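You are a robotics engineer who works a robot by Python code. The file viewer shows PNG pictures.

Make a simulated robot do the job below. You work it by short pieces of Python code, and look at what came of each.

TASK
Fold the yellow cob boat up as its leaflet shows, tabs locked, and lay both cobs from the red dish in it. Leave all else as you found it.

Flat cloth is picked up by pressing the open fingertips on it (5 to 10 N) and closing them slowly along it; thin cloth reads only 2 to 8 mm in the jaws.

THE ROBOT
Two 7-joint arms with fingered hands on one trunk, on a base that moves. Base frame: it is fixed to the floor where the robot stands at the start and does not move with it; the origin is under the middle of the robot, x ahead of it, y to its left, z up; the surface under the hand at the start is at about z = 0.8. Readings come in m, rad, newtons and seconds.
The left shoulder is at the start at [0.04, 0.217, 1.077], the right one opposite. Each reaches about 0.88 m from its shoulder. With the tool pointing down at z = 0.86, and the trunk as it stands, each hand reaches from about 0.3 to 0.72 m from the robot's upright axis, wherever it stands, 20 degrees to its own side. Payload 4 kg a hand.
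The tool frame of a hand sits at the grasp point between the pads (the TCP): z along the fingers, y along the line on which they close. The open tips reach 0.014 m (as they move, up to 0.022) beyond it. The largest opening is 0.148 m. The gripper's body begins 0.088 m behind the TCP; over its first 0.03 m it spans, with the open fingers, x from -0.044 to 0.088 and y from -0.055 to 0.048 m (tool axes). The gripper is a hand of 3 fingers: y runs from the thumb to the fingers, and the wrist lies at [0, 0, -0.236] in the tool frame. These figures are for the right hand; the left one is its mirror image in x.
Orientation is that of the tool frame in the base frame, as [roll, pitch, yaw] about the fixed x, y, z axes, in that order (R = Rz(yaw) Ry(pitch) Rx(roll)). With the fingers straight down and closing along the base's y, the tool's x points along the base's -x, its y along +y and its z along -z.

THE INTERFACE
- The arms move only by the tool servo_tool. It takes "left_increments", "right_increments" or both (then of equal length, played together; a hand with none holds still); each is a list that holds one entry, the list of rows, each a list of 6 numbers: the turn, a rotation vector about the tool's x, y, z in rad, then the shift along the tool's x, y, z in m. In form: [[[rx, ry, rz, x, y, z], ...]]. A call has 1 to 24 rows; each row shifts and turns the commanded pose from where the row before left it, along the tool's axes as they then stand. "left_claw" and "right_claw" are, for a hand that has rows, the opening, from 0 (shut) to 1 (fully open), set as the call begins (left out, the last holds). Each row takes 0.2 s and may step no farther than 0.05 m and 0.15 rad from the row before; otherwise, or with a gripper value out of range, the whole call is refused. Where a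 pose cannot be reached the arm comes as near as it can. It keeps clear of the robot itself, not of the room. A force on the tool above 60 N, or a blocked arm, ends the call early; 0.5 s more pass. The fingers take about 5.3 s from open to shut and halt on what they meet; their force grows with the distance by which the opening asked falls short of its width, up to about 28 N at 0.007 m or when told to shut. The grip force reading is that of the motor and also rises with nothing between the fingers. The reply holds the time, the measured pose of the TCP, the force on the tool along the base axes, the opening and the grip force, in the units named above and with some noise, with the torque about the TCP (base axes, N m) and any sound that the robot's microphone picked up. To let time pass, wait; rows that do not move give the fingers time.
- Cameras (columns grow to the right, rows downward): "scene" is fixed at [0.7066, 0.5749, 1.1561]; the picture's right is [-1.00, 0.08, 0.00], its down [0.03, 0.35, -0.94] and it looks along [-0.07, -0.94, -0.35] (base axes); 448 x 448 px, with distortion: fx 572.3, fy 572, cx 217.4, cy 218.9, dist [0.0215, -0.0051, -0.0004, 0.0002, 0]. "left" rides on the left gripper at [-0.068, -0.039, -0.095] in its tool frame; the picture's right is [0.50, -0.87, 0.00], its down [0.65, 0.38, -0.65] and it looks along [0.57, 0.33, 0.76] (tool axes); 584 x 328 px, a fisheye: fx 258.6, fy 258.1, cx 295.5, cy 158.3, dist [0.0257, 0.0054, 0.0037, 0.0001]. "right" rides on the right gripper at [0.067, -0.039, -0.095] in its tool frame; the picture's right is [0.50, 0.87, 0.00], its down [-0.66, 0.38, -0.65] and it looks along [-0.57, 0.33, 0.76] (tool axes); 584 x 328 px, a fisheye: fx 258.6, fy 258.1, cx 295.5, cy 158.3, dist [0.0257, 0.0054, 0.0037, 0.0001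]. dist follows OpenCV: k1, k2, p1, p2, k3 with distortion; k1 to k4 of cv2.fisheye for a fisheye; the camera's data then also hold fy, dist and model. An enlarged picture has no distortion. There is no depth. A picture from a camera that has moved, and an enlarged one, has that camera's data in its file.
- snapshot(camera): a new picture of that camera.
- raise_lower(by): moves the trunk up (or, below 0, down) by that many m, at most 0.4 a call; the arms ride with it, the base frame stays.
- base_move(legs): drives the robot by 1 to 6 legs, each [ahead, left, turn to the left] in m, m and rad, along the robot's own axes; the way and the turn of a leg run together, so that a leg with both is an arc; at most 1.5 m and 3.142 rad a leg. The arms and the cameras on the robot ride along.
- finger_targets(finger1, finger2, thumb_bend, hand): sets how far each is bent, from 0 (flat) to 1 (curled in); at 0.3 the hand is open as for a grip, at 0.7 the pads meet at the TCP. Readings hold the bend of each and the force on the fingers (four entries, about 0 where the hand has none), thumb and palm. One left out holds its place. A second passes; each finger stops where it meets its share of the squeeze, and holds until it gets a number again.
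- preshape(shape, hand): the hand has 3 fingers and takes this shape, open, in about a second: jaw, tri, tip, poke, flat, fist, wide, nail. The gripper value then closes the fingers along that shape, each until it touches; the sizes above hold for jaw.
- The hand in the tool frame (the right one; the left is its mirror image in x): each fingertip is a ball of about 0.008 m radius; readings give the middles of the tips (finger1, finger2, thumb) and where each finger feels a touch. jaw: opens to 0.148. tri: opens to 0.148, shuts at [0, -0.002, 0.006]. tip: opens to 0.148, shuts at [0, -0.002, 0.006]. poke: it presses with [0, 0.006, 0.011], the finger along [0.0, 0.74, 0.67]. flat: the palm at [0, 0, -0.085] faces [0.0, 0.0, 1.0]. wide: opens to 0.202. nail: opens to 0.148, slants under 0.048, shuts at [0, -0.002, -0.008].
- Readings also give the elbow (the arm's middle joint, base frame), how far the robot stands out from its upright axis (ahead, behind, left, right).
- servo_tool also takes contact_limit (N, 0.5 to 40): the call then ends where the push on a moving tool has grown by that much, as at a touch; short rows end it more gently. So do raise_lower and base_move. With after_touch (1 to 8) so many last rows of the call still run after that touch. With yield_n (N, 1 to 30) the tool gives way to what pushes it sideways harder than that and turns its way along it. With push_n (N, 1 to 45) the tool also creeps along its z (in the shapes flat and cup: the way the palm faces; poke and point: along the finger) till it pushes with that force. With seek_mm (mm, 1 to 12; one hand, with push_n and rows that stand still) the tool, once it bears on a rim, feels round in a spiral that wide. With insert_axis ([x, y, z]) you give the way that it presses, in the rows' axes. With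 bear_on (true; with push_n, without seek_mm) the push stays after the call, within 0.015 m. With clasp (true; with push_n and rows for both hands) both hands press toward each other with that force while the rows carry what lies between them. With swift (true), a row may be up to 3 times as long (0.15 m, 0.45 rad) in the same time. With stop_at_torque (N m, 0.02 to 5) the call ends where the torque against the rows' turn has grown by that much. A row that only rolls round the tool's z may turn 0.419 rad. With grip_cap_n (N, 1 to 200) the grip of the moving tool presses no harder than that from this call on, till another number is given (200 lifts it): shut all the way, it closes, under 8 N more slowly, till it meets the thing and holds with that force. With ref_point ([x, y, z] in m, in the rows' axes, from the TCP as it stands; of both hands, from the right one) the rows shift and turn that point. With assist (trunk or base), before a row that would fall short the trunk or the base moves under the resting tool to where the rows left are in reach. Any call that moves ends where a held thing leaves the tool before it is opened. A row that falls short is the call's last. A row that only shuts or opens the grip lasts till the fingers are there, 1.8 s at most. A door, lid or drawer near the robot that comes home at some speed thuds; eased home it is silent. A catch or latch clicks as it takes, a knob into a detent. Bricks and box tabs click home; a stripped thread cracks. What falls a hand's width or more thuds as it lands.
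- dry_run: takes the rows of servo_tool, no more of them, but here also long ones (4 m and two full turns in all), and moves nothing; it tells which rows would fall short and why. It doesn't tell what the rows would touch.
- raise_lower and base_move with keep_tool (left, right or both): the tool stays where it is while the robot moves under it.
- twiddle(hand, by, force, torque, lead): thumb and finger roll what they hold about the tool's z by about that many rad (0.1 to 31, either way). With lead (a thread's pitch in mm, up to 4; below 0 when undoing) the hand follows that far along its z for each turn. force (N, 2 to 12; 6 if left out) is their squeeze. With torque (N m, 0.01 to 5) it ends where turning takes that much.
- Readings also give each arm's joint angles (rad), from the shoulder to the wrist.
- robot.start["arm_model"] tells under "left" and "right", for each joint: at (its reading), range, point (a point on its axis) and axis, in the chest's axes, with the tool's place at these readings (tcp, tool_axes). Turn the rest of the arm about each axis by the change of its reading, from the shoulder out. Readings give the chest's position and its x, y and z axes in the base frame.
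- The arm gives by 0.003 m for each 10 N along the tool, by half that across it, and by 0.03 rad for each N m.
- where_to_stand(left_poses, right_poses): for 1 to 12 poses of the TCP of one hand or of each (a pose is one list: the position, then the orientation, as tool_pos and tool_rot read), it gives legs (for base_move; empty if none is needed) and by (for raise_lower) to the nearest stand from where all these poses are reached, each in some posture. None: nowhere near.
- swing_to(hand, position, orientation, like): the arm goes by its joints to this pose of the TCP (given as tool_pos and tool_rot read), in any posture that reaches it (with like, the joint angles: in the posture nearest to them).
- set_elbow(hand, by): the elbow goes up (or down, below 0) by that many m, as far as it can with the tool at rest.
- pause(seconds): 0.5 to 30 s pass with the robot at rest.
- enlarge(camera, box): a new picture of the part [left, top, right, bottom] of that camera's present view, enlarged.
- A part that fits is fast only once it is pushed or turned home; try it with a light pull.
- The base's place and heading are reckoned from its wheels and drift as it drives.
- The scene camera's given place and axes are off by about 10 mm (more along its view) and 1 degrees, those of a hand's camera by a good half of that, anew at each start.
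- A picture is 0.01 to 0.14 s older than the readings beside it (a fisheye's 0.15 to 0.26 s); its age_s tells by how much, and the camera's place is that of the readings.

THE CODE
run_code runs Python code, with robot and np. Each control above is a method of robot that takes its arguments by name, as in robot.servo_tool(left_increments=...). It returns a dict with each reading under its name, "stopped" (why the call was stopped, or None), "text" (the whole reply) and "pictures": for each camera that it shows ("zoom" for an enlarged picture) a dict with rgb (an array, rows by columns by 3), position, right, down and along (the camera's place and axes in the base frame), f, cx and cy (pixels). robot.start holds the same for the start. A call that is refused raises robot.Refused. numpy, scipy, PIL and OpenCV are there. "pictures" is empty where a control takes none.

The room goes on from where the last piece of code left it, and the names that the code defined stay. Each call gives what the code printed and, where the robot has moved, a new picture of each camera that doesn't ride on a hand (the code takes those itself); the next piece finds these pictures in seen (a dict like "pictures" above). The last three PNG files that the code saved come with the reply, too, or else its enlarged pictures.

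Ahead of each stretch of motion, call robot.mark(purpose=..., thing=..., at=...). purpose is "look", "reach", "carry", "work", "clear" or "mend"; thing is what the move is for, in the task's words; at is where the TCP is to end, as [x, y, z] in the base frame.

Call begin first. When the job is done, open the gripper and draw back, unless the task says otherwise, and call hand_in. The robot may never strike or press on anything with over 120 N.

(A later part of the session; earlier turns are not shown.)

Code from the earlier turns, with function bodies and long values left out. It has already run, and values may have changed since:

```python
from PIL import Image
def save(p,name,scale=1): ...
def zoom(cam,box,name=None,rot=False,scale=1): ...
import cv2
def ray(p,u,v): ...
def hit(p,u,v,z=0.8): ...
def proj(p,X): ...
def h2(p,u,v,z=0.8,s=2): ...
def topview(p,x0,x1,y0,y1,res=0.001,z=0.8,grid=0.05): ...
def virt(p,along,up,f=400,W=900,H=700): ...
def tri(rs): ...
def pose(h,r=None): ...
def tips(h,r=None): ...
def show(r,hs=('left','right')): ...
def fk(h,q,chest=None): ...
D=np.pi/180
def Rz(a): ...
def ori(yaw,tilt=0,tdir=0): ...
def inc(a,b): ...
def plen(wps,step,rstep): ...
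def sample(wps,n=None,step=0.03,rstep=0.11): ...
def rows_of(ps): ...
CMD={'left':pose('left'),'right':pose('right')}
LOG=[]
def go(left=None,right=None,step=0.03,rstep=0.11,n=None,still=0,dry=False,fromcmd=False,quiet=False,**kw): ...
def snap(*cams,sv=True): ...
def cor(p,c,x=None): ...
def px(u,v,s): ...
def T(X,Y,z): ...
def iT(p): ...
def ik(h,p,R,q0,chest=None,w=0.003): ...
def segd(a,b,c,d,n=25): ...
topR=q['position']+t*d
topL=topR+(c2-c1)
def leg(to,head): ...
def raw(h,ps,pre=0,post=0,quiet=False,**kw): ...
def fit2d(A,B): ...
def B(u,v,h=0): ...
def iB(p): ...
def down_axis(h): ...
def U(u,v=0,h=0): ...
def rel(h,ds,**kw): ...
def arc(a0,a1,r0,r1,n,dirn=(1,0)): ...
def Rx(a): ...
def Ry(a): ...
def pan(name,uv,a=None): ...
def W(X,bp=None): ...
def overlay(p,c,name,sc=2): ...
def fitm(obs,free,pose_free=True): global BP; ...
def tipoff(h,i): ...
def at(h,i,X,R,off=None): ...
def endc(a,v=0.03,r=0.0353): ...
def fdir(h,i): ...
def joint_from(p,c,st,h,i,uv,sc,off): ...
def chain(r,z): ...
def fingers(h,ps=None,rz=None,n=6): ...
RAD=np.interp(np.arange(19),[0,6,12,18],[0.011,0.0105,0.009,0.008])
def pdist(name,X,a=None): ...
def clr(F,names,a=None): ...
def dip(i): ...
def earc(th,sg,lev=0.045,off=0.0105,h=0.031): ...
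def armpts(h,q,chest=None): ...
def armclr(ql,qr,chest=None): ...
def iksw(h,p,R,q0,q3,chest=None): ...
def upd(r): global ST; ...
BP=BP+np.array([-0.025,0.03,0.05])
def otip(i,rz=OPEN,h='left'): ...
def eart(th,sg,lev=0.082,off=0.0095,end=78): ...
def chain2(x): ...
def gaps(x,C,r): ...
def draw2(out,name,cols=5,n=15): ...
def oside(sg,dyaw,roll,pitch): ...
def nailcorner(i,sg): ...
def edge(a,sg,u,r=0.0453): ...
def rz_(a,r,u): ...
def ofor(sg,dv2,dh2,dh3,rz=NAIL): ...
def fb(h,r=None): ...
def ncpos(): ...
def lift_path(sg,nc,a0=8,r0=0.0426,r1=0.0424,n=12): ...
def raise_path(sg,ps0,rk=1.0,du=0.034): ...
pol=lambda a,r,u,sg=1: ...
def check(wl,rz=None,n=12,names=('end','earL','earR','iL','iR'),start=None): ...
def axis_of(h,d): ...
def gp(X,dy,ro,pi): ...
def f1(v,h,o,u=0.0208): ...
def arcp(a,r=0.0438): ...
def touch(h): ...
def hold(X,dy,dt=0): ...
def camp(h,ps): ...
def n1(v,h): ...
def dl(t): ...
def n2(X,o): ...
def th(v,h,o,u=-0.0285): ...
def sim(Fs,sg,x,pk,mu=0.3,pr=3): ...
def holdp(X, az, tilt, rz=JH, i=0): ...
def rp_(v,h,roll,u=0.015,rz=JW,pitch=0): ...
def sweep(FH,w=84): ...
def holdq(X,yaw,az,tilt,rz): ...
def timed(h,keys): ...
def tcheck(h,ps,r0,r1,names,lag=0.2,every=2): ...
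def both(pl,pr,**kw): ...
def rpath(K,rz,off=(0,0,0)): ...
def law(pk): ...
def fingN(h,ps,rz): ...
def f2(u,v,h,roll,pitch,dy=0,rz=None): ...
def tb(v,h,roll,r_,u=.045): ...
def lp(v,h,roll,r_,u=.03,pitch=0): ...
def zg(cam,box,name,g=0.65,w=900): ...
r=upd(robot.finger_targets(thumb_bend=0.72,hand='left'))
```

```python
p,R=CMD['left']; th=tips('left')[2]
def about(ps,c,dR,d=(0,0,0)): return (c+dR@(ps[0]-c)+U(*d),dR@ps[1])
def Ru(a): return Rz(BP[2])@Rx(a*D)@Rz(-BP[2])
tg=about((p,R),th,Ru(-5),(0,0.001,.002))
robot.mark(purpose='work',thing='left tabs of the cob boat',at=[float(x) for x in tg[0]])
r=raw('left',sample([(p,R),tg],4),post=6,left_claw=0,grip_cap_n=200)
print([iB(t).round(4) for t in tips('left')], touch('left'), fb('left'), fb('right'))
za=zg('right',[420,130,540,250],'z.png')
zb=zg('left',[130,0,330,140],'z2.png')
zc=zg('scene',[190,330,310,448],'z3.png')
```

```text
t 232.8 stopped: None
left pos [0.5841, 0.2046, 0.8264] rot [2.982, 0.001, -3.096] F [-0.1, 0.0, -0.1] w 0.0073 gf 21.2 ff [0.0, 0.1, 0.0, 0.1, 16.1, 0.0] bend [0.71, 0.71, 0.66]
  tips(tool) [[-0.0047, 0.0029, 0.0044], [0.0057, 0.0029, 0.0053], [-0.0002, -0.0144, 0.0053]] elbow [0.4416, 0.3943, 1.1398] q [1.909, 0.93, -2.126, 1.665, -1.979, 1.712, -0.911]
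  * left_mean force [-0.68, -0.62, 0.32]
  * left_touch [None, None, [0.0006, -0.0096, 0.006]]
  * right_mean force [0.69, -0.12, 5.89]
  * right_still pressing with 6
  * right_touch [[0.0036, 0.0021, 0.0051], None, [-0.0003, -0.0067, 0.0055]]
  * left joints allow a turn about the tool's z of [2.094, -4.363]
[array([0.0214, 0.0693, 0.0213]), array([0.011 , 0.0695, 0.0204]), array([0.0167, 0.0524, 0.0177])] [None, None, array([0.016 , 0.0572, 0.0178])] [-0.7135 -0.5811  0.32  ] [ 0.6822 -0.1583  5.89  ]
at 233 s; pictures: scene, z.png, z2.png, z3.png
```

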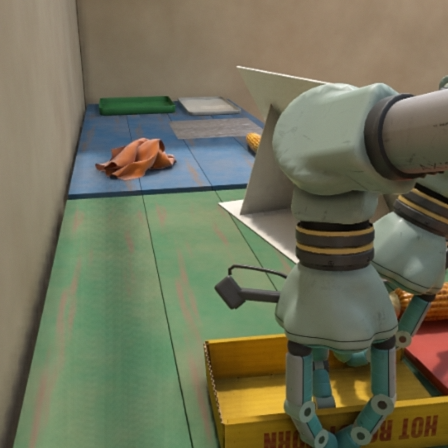

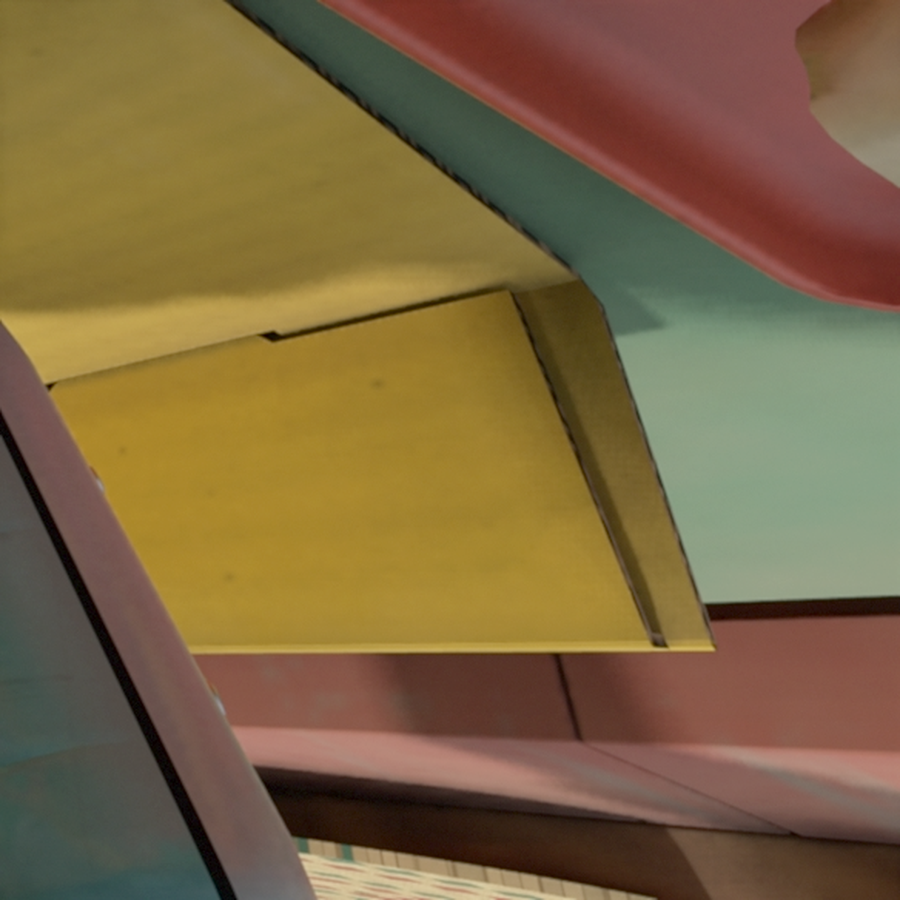

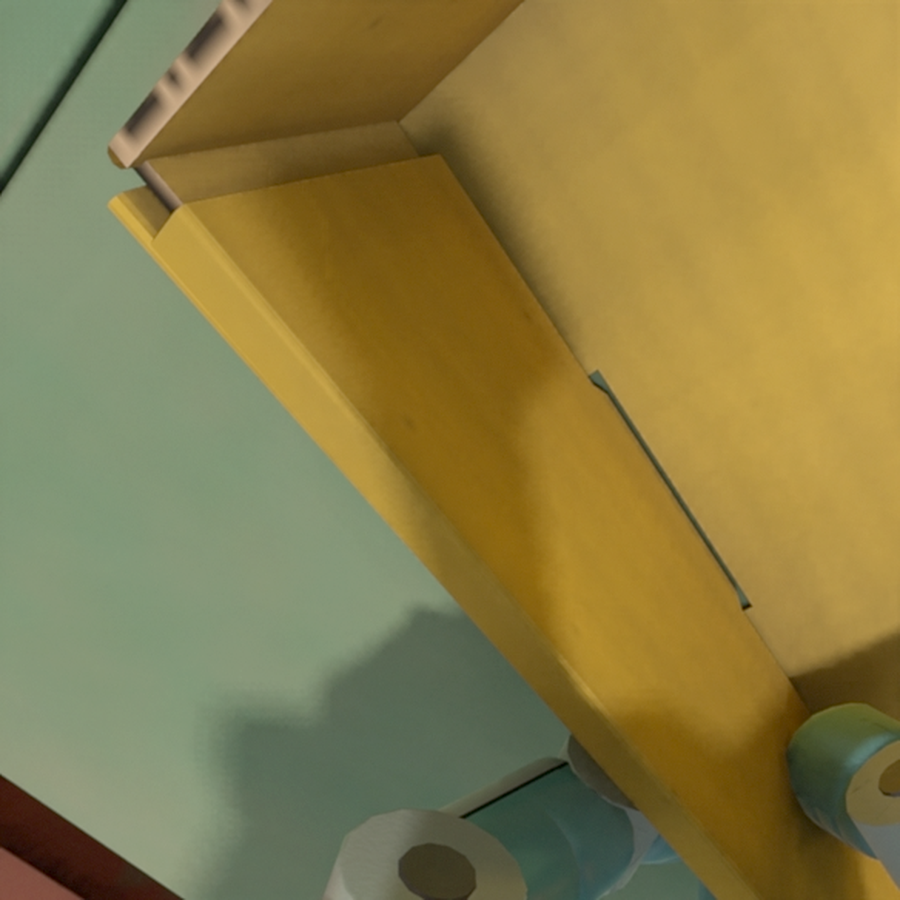

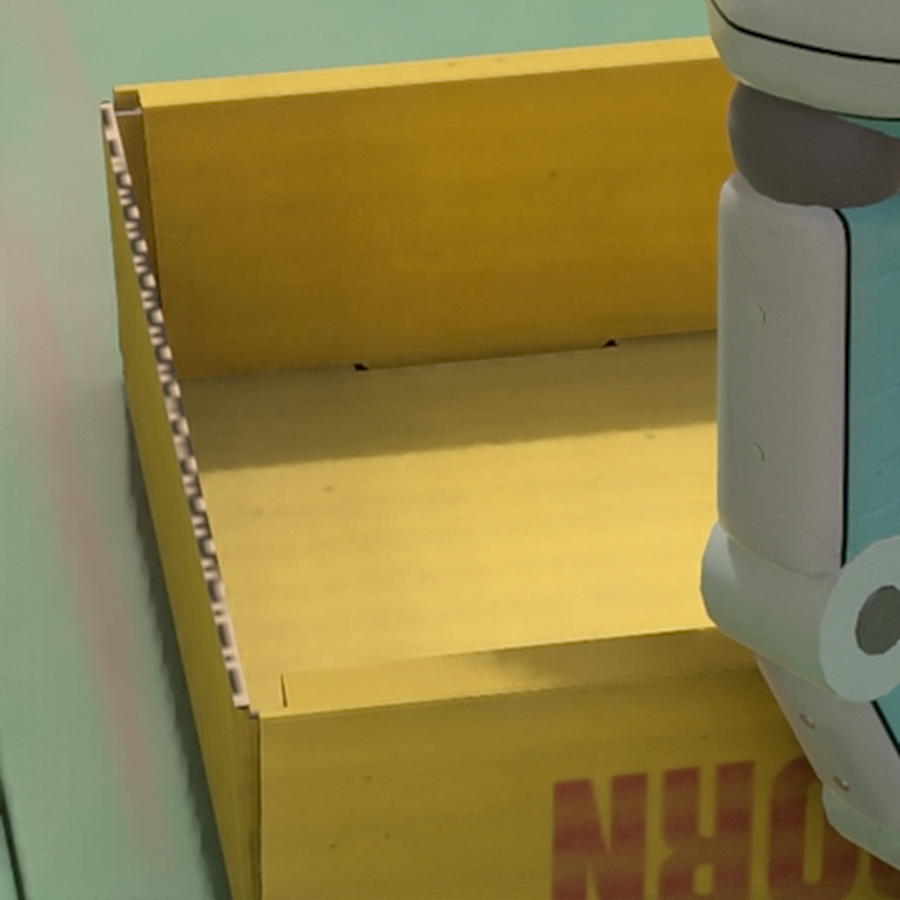

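```python
rr=robot.enlarge(camera='right',box=[420,160,470,210]); print([k for k in rr],rr['text'][:300])
za=zg('right',[420,155,505,225],'z.png')
zb=zg('left',[250,45,310,105],'z2.png')
zc=zg('left',[500,0,560,60],'z3.png')
```

```text
['stopped', 'text', '8.09 times; it has an f, cx and cy of its own', 'pictures'] 8.09 times; it has an f, cx and cy of its own
at 233 s; pictures: z.png, z2.png, z3.png
```

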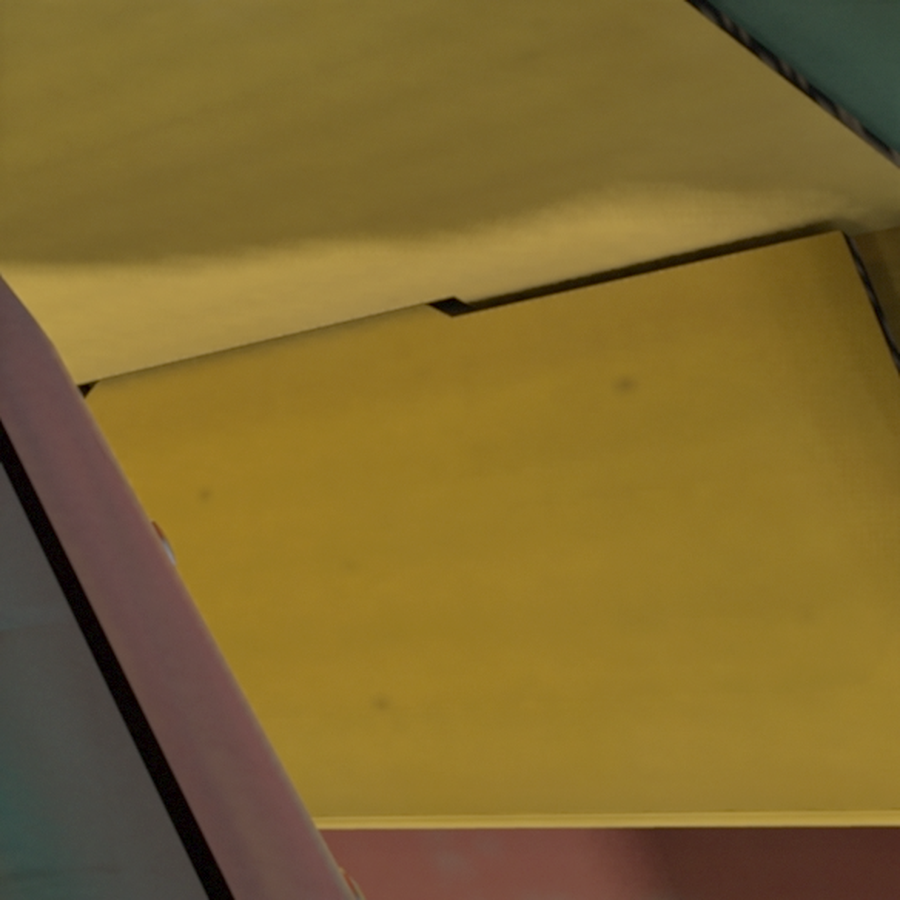

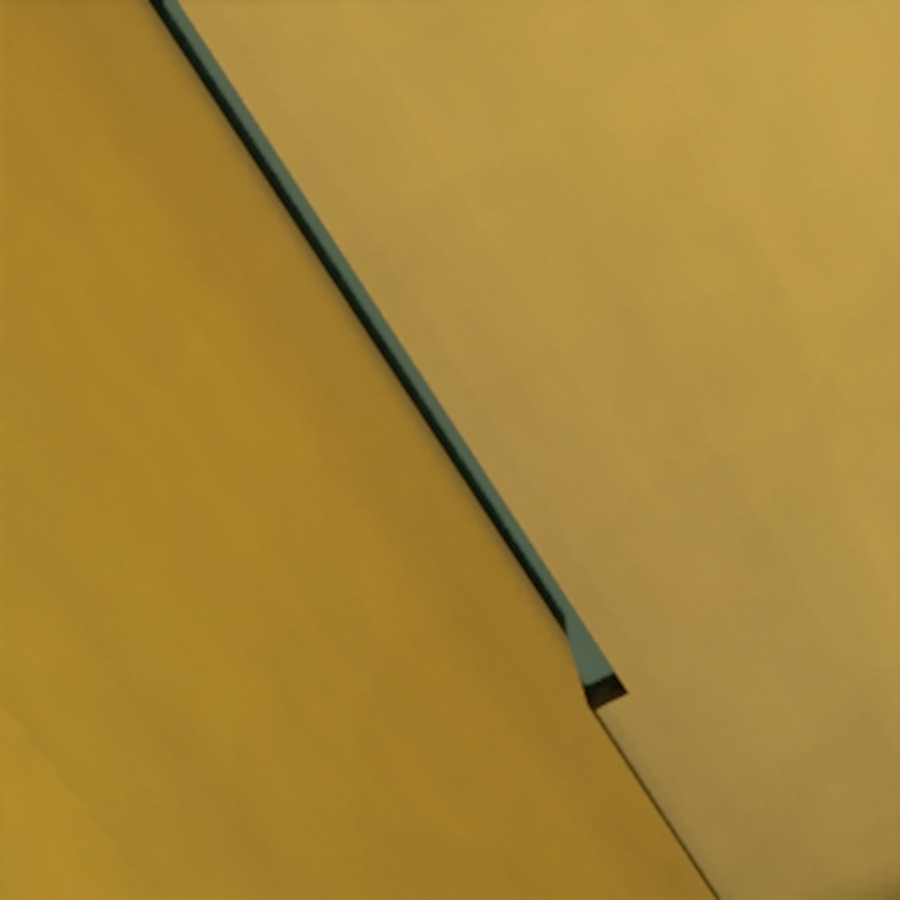

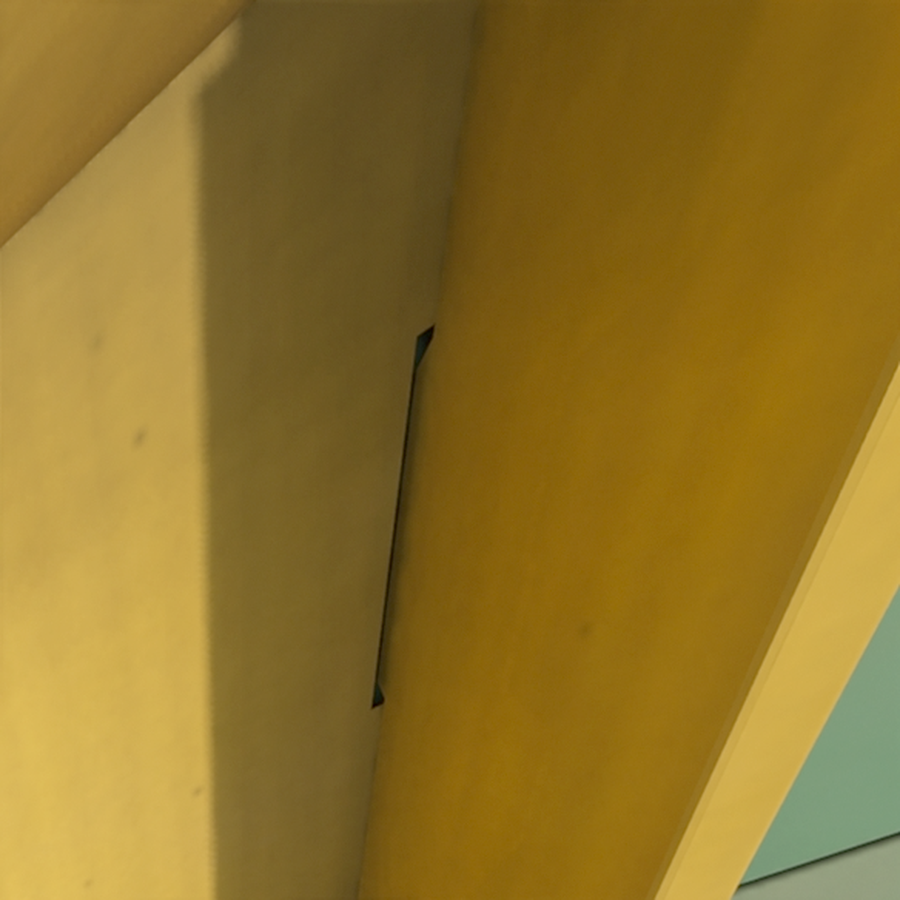

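```python
p,R=CMD['left']; c=tips('left')[:2].mean(0)
tg=about((p,R),c,Ru(3),(0,0,-.003))
robot.mark(purpose='work',thing='left tabs of the cob boat',at=[float(x) for x in tg[0]])
r=raw('left',sample([(p,R),tg],4),post=3)
print([iB(t).round(4) for t in tips('left')], touch('left'), fb('left'), fb('right'))
za=zg('right',[420,130,540,250],'z.png')
zb=zg('left',[130,0,330,140],'z2.png')
zc=zg('scene',[190,330,310,448],'z3.png')
```

```text
t 234.3 stopped: None
left pos [0.5851, 0.2046, 0.8249] rot [2.928, 0.004, -3.095] F [-0.9, 0.0, 3.3] w 0.0079 gf 27.7 ff [0.1, 0.0, 0.0, 0.1, 25.8, 0.0] bend [0.71, 0.71, 0.66]
  tips(tool) [[-0.0047, 0.0029, 0.0044], [0.0057, 0.0029, 0.0053], [0.0012, -0.0134, 0.0047]] elbow [0.4422, 0.3844, 1.1407] q [1.909, 0.892, -2.149, 1.653, -2.0, 1.74, -0.901]
  * left_mean force [-0.8, 0.68, 3.51]
  * left_touch [None, None, [0.0009, -0.0092, 0.0062]]
  * right_mean force [0.52, -0.48, 5.56]
  * right_still pressing with 6
  * right_touch [[0.003, 0.0018, 0.0048], None, [-0.0005, -0.0068, 0.0044]]
  * left joints allow a turn about the tool's z of [2.094, -4.363]
[array([0.0224, 0.0694, 0.02  ]), array([0.012 , 0.0697, 0.0191]), array([0.0164, 0.0536, 0.0163])] [None, None, array([0.0167, 0.058 , 0.0157])] [-0.7609  0.7235  3.51  ] [ 0.4924 -0.5082  5.56  ]
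at 234 s; pictures: scene, z.png, z2.png, z3.png
```

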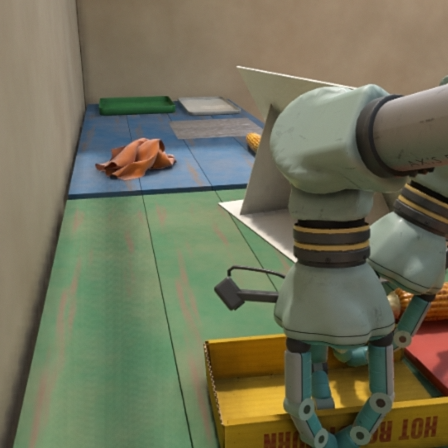

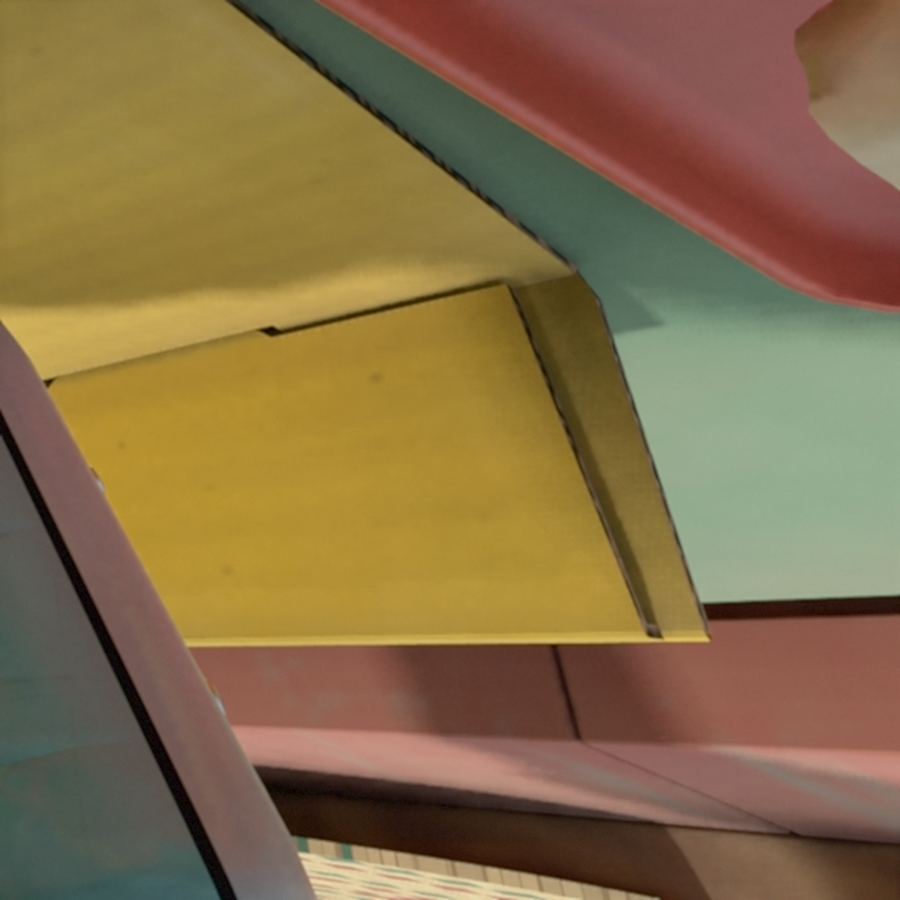

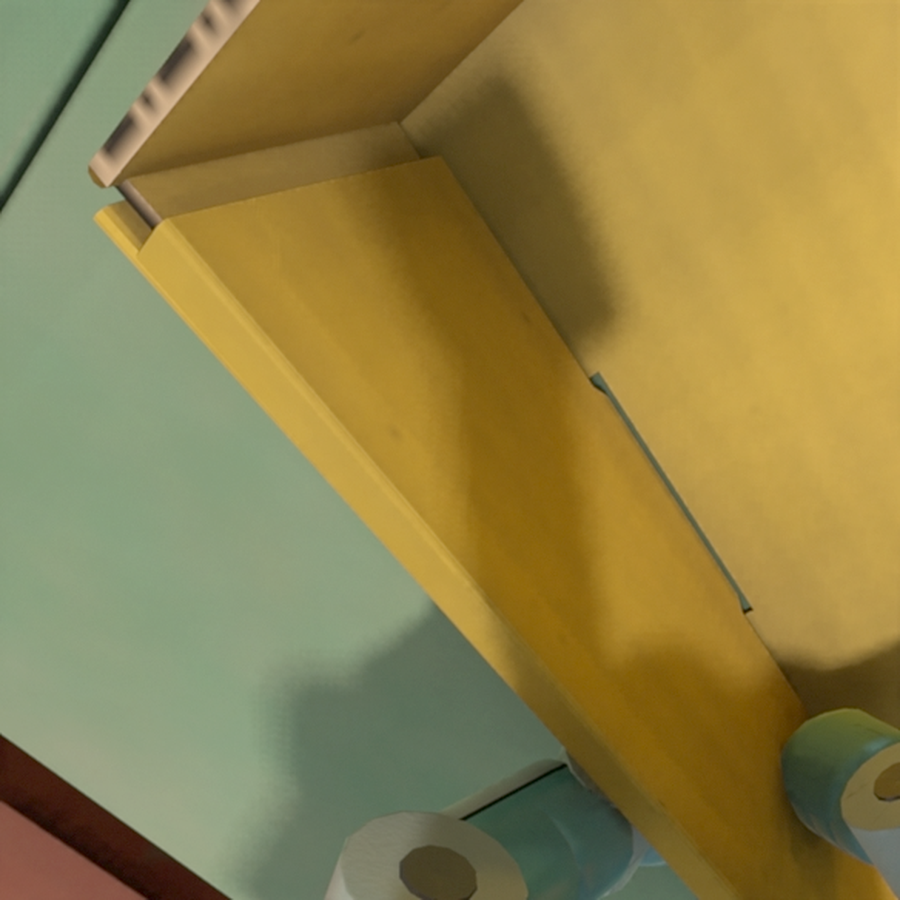

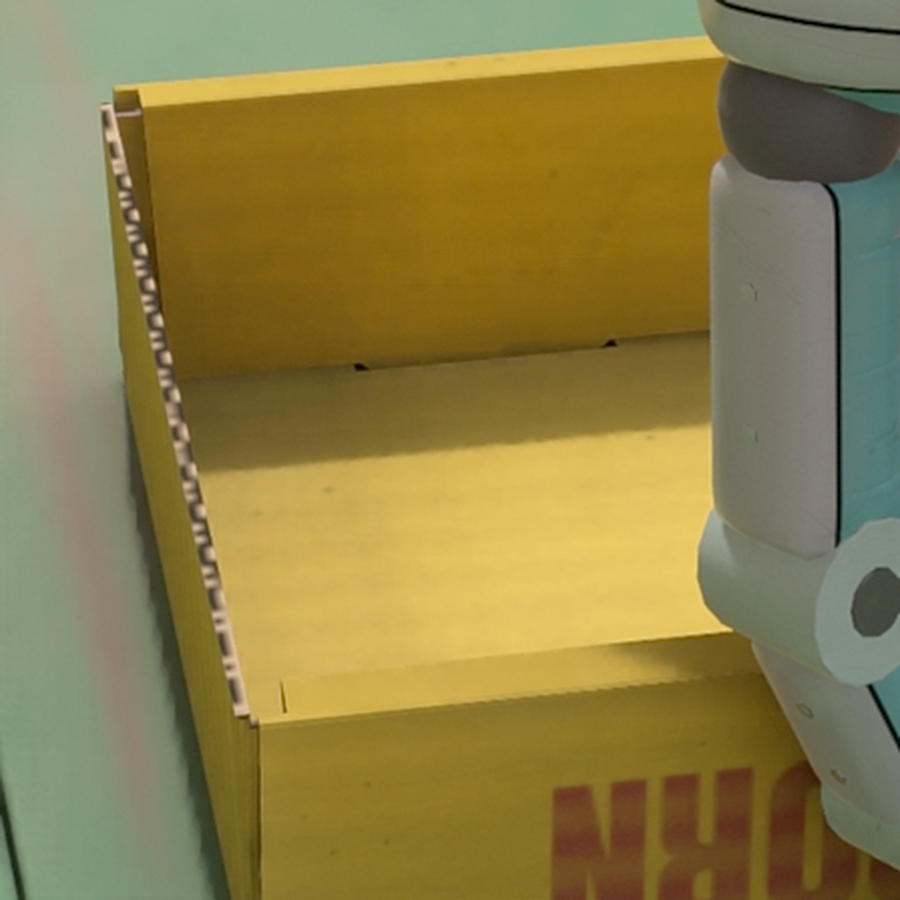

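```python
p,R=CMD['left']
tg=(p+U(0,0,-.003),R)
robot.mark(purpose='work',thing='left tabs of the cob boat',at=[float(x) for x in tg[0]])
r=raw('left',sample([(p,R),tg],4),post=4,grip_cap_n=10,left_claw=0)
print([iB(t).round(4) for t in tips('left')], touch('left'), fb('left'), fb('right'))
za=zg('right',[420,130,540,250],'z.png')
zb=zg('left',[130,0,330,140],'z2.png')
zc=zg('scene',[190,330,310,448],'z3.png')
```

```text
t 236.0 stopped: None
left pos [0.5842, 0.2031, 0.8238] rot [2.927, 0.005, -3.095] F [-0.5, 0.8, 6.7] w 0.0074 gf 10.4 ff [0.1, 0.0, 0.1, 0.1, 10.7, 0.1] bend [0.71, 0.71, 0.66]
  tips(tool) [[-0.0047, 0.0043, 0.0048], [0.0065, 0.0045, 0.0054], [0.0002, -0.0137, 0.0055]] elbow [0.4447, 0.3846, 1.1399] q [1.906, 0.89, -2.149, 1.651, -2.0, 1.737, -0.901]
  * left_mean force [-1.0, 1.16, 7.95]
  * left_touch [None, None, [-0.0001, -0.0082, 0.0062]]
  * right_mean force [1.43, -0.04, 6.06]
  * right_still pressing with 6
  * right_touch [[0.0038, 0.0016, 0.0049], None, [-0.0004, -0.0077, 0.0055]]
  * left joints allow a turn about the tool's z of [2.094, -4.363]
[array([0.0214, 0.0694, 0.0188]), array([0.0102, 0.0698, 0.0182]), array([0.0164, 0.052 , 0.0143])] [None, None, array([0.0167, 0.0575, 0.0148])] [-0.9338  1.2139  7.95  ] [ 1.4255 -0.1196  6.06  ]
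at 236 s; pictures: scene, z.png, z2.png, z3.png
```

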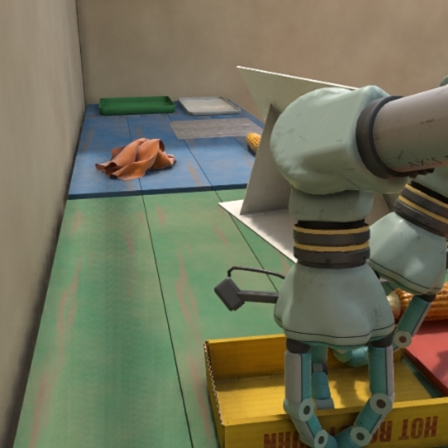

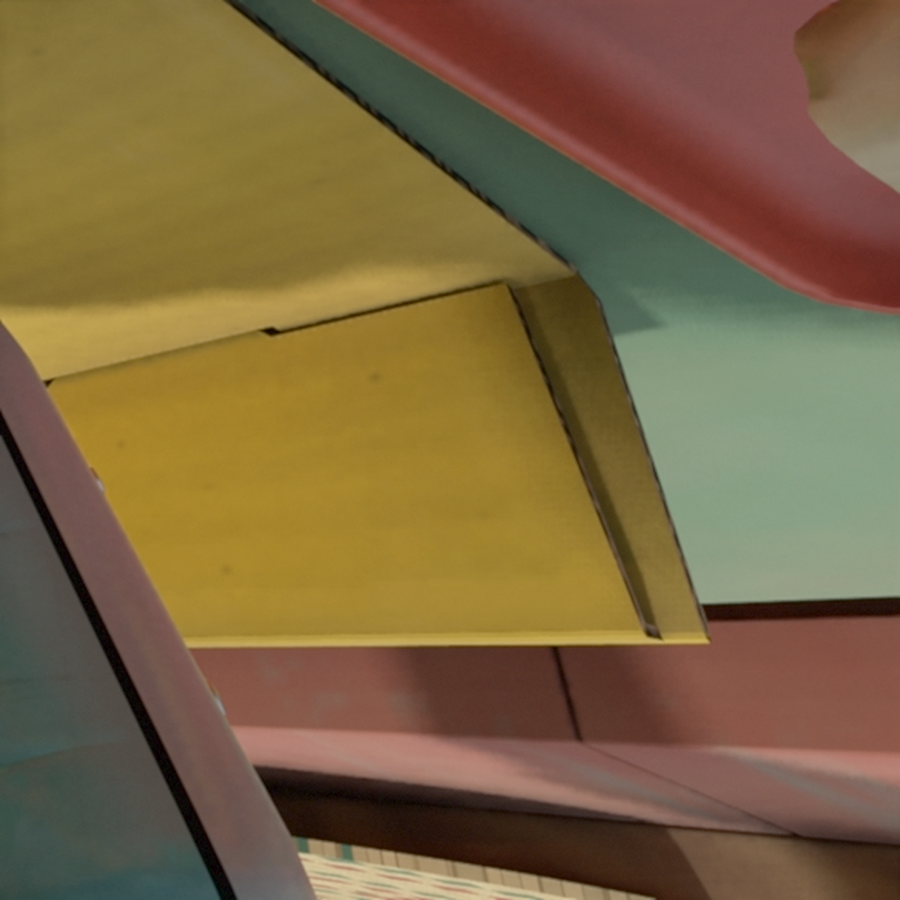

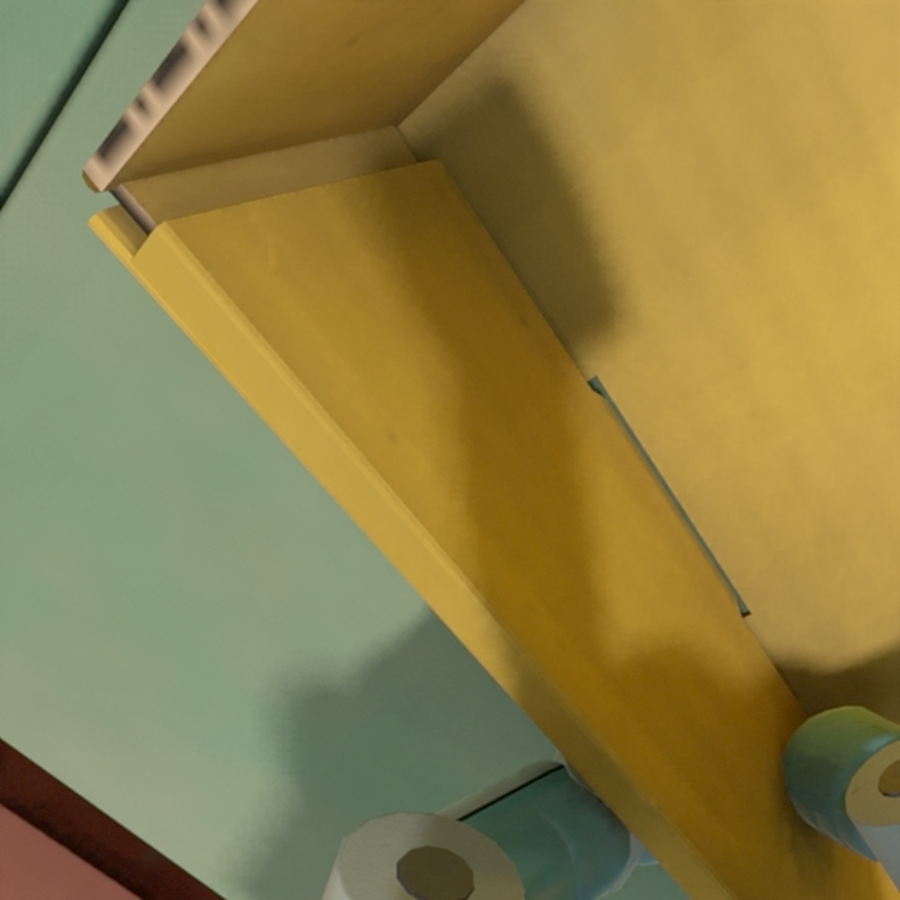

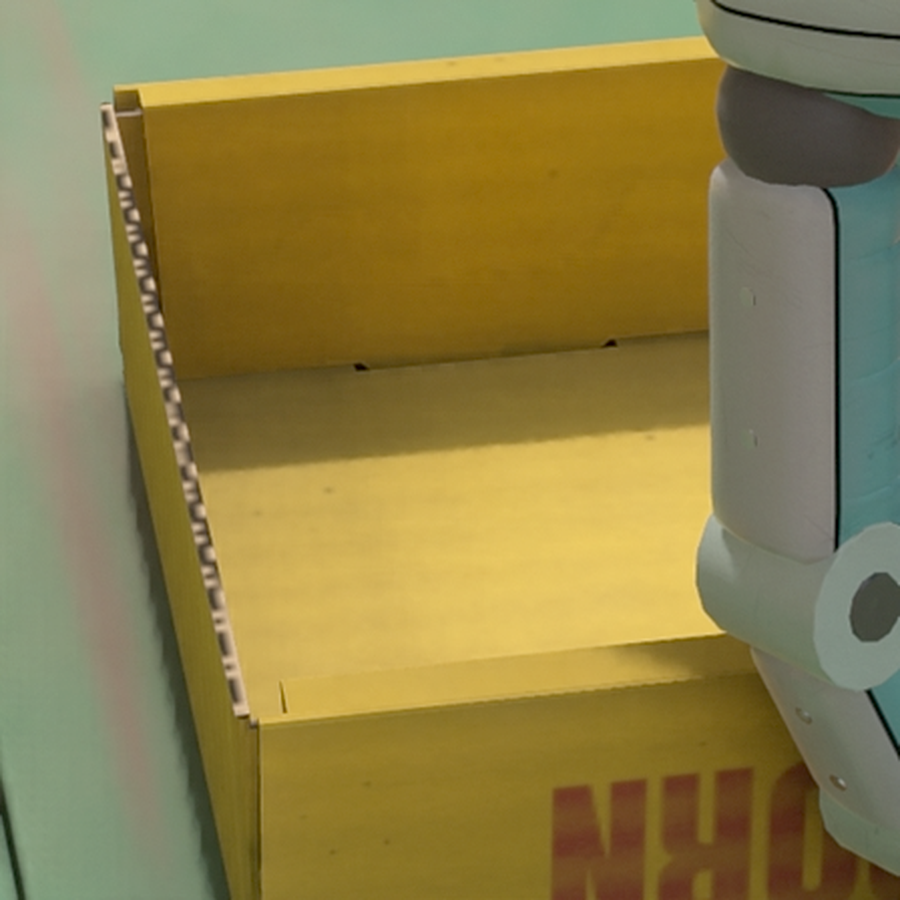

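```python
def closeup(cam,X,half=0.006,out=440,g=0.55):
    s=robot.snapshot(camera=cam)['pictures'][cam]; uv=proj(cor(s,cam),W(np.array([X])))[0]
    w=37 if cam=='scene' else 32
    H,Wd=s['rgb'].shape[:2]; x0=int(np.clip(uv[0]-w,0,Wd-2*w)); y0=int(np.clip(uv[1]-w,0,H-2*w))
    z=zoom(cam,[x0,y0,x0+2*w,y0+2*w]); q=cor(z,cam); c=proj(q,W(np.array([X])))[0]
    d=W(np.array([X]))[0]-q['position']; ppm=q['f']/(d@q['along']); hw=half*ppm
    M=np.array([[out/2/hw,0,out/2-c[0]*out/2/hw],[0,out/2/hw,out/2-c[1]*out/2/hw]])
    im=cv2.warpAffine((255*(np.asarray(z['rgb'])/255.)**g).astype('uint8'),M,(out,out),flags=cv2.INTER_CUBIC)
    print(cam,'cam in blank',iB(q['position']).round(3),'px/mm',round(ppm/1000,1))
    return im,(q,M)
ims=[closeup('left',(.0738,-.0575,.001)),closeup('left',(.0394,-.0575,.001)),closeup('scene',(.0738,-.0575,.001)),closeup('left',(.0738,.0575,.001)),closeup('left',(.0394,.0575,.001)),closeup('right',(-.0738,.0575,.001))]
Image.fromarray(np.vstack([np.hstack([i[0] for i in ims[:3]]),np.hstack([i[0] for i in ims[3:]])])).save('cmp.png')
```

```text
left cam in blank [0.085 0.001 0.112] px/mm 16.8
left cam in blank [0.085 0.001 0.112] px/mm 10.7
scene cam in blank [0.163 0.434 0.352] px/mm 5.9
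left cam in blank [0.085 0.001 0.112] px/mm 16.0
left cam in blank [0.085 0.001 0.112] px/mm 16.9
right cam in blank [-0.146 -0.102  0.087] px/mm 9.6
at 236 s; pictures: cmp.png
```

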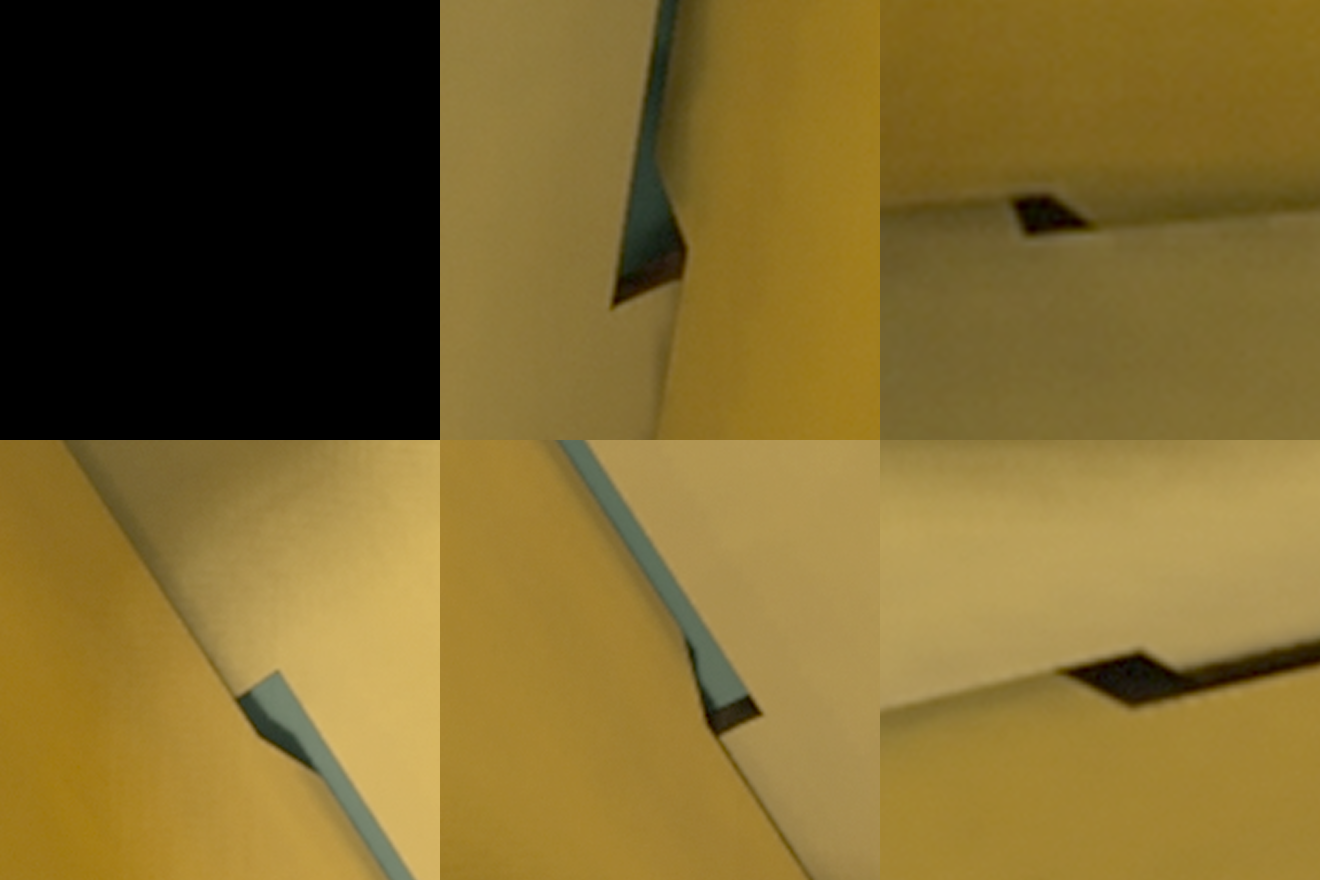

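```python
p,R=CMD['left']
tg=(p+U(0,.0035,.002),R)
robot.mark(purpose='work',thing='left tabs of the cob boat',at=[float(x) for x in tg[0]])
r=raw('left',sample([(p,R),tg],4),post=3)
print([iB(t).round(4) for t in tips('left')], touch('left'), fb('left'), fb('right'))
ims=[closeup('scene',(.0394,-.0575,.001)),closeup('left',(.0394,-.0575,.001)),closeup('scene',(.0738,-.0575,.001)),closeup('left',(.0738,.0575,.001)),closeup('left',(.0394,.0575,.001)),closeup('right',(-.0738,.0575,.001))]
Image.fromarray(np.vstack([np.hstack([i[0] for i in ims[:3]]),np.hstack([i[0] for i in ims[3:]])])).save('cmp.png')
za=zg('right',[420,130,540,250],'z.png')
zc=zg('scene',[190,330,310,448],'z3.png')
```

```text
t 237.5 stopped: None
left pos [0.5843, 0.2051, 0.8254] rot [2.93, 0.005, -3.1] F [-2.2, -4.6, 4.9] w 0.0074 gf 10.3 ff [0.0, 0.1, 0.0, 0.0, 13.9, 0.0] bend [0.71, 0.71, 0.66]
  tips(tool) [[-0.005, 0.003, 0.0052], [0.0062, 0.0025, 0.0058], [0.0, -0.0151, 0.0054]] elbow [0.4411, 0.3861, 1.1392] q [1.911, 0.899, -2.149, 1.655, -2.0, 1.737, -0.908]
  * left_mean force [-1.25, -5.35, 5.02]
  * left_touch [None, None, [0.0002, -0.0096, 0.0074]]
  * right_mean force [1.41, 0.43, 6.16]
  * right_still pressing with 6
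  * right_touch [[0.0034, 0.0021, 0.0052], [-0.0043, 0.002, 0.0037], [0.0002, -0.007, 0.005]]
  * left joints allow a turn about the tool's z of [2.094, -4.363]
[array([0.0219, 0.0702, 0.0198]), array([0.0107, 0.07  , 0.019 ]), array([0.0167, 0.0526, 0.0157])] [None, None, array([0.0166, 0.0584, 0.0149])] [-1.5462 -5.272   5.02  ] [1.4318 0.3508 6.16  ]
scene cam in blank [0.163 0.434 0.352] px/mm 5.9
left cam in blank [0.086 0.006 0.113] px/mm 10.3
scene cam in blank [0.163 0.434 0.352] px/mm 5.9
left cam in blank [0.086 0.006 0.113] px/mm 16.2
left cam in blank [0.086 0.006 0.113] px/mm 17.0
right cam in blank [-0.146 -0.102  0.087] px/mm 9.6
at 238 s; pictures: scene, cmp.png, z.png, z3.png
```

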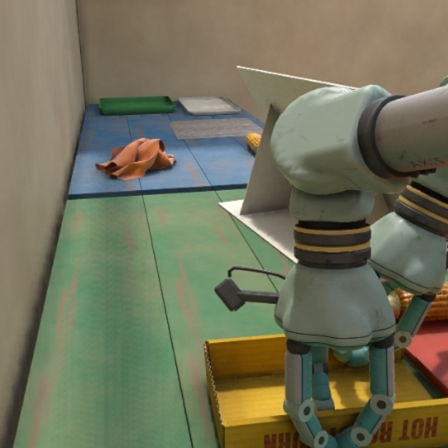

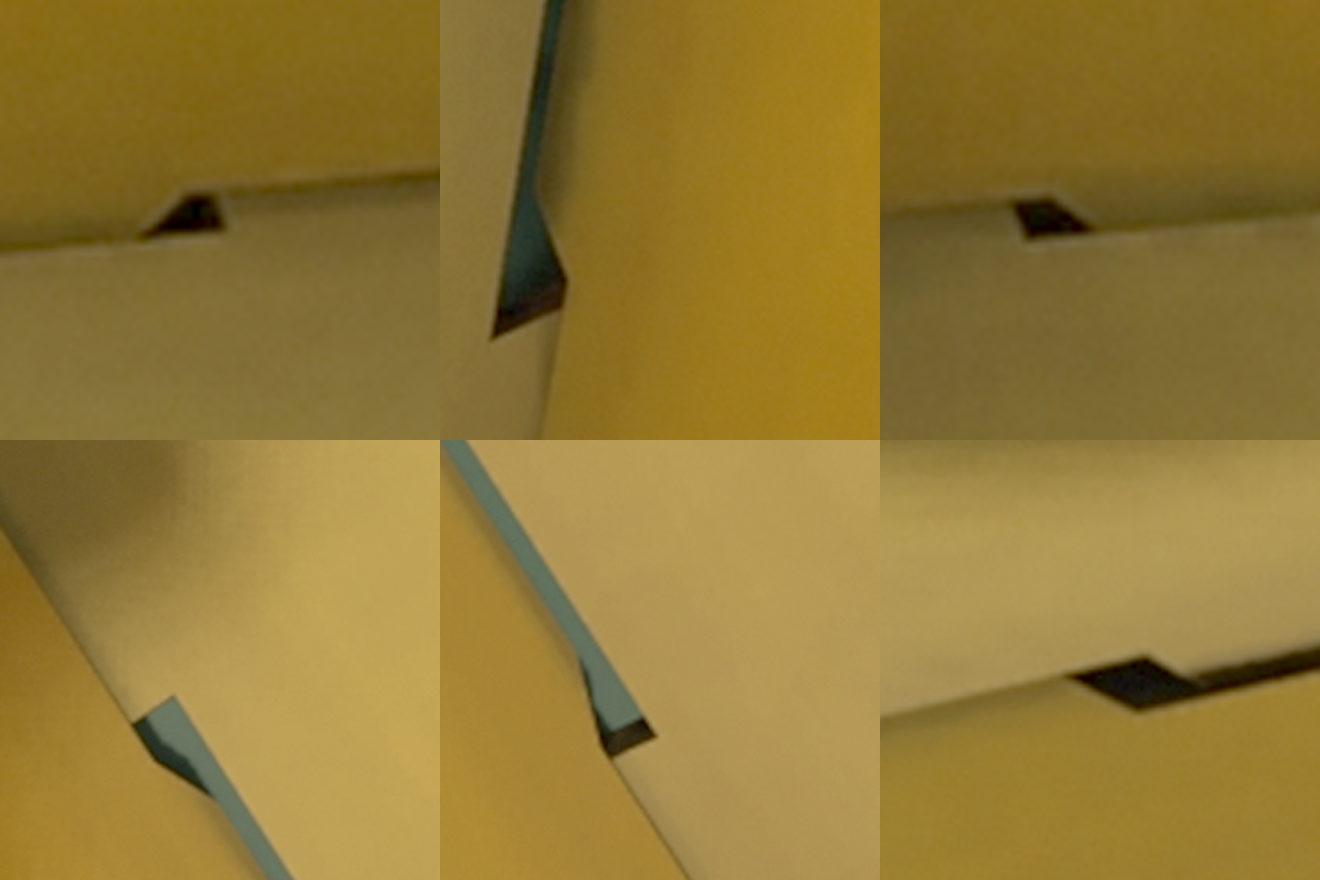

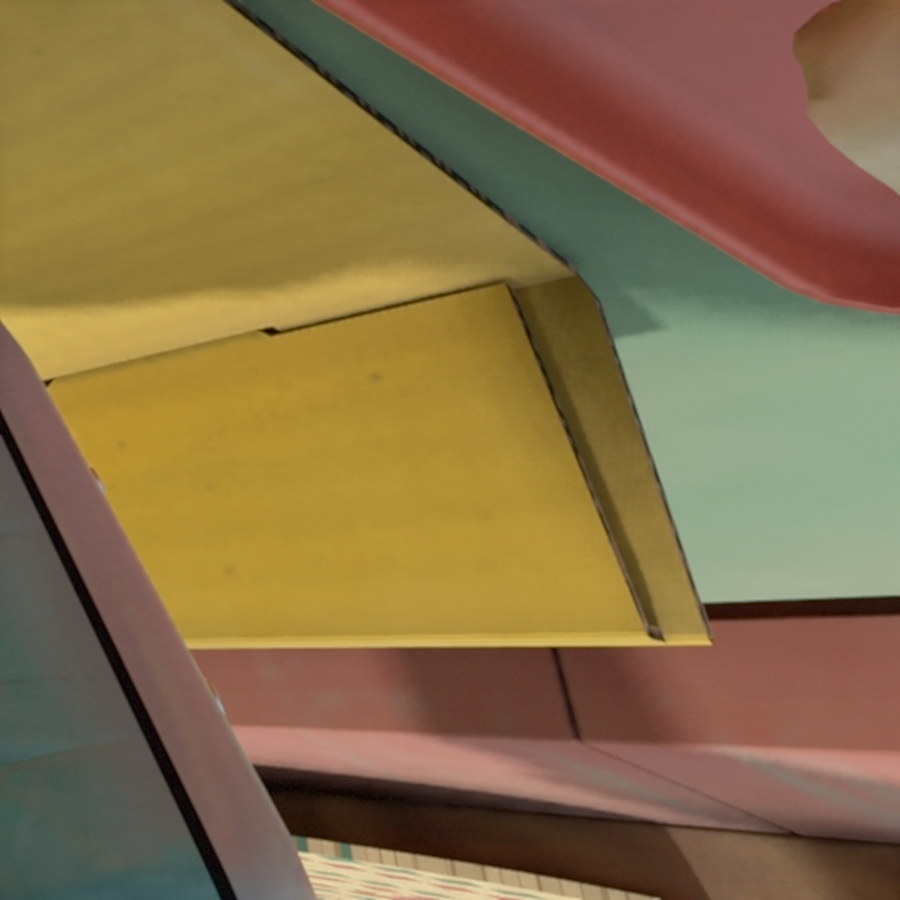

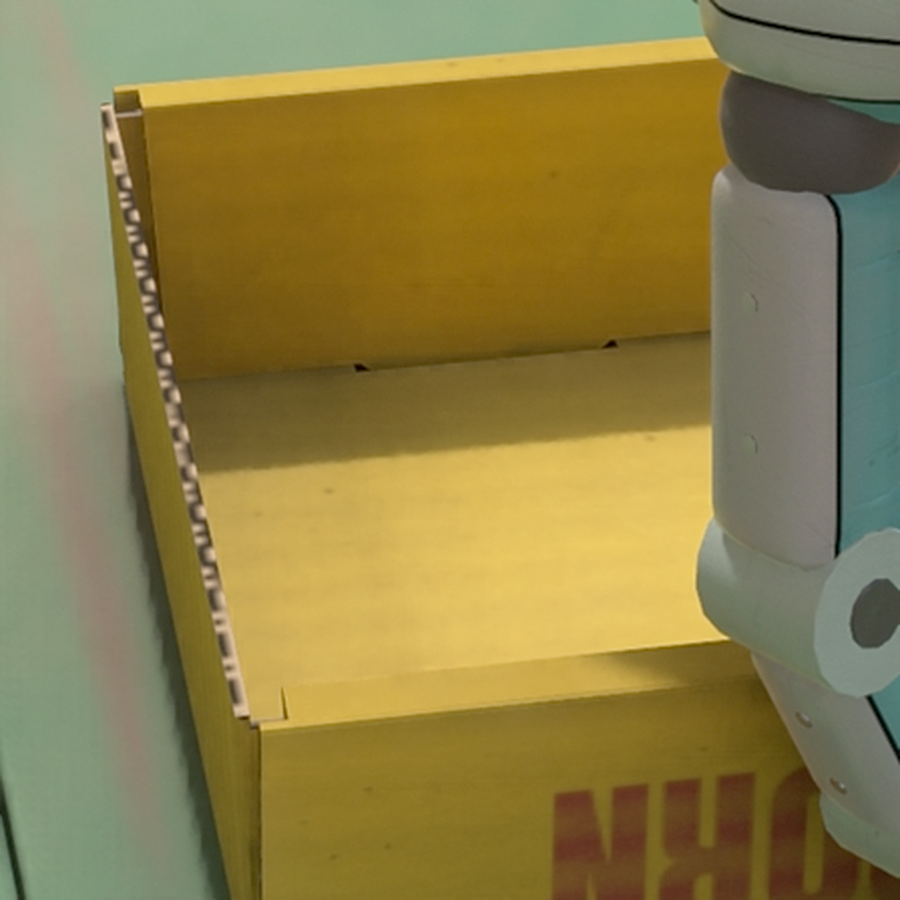

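```python
print(robot.start['right_tool_pos'],robot.start['right_tool_rot'],robot.start['left_tool_pos'],robot.start['left_tool_rot'])
print(RAD)
pr,Rr=pose('right'); print(iT(pr), iT(pose('left')[0]), iT(topL),iT(topR))
```

```text
[0.3237, -0.2063, 1.0027] [3.141, 0.001, 3.141] [0.5082, 0.1078, 0.9866] [3.14, -0.001, 3.14]
[0.011  0.0109 0.0108 0.0107 0.0107 0.0106 0.0105 0.0103 0.01   0.0097
 0.0095 0.0092 0.009  0.0088 0.0087 0.0085 0.0083 0.0082 0.008 ]
[0.5371 0.0254 0.8262] [0.6013 0.1482 0.8254] [ 0.4496 -0.1548  1.064 ] [ 0.5284 -0.5687  1.064 ]
at 238 s; pictures: none, as the robot has not moved
```

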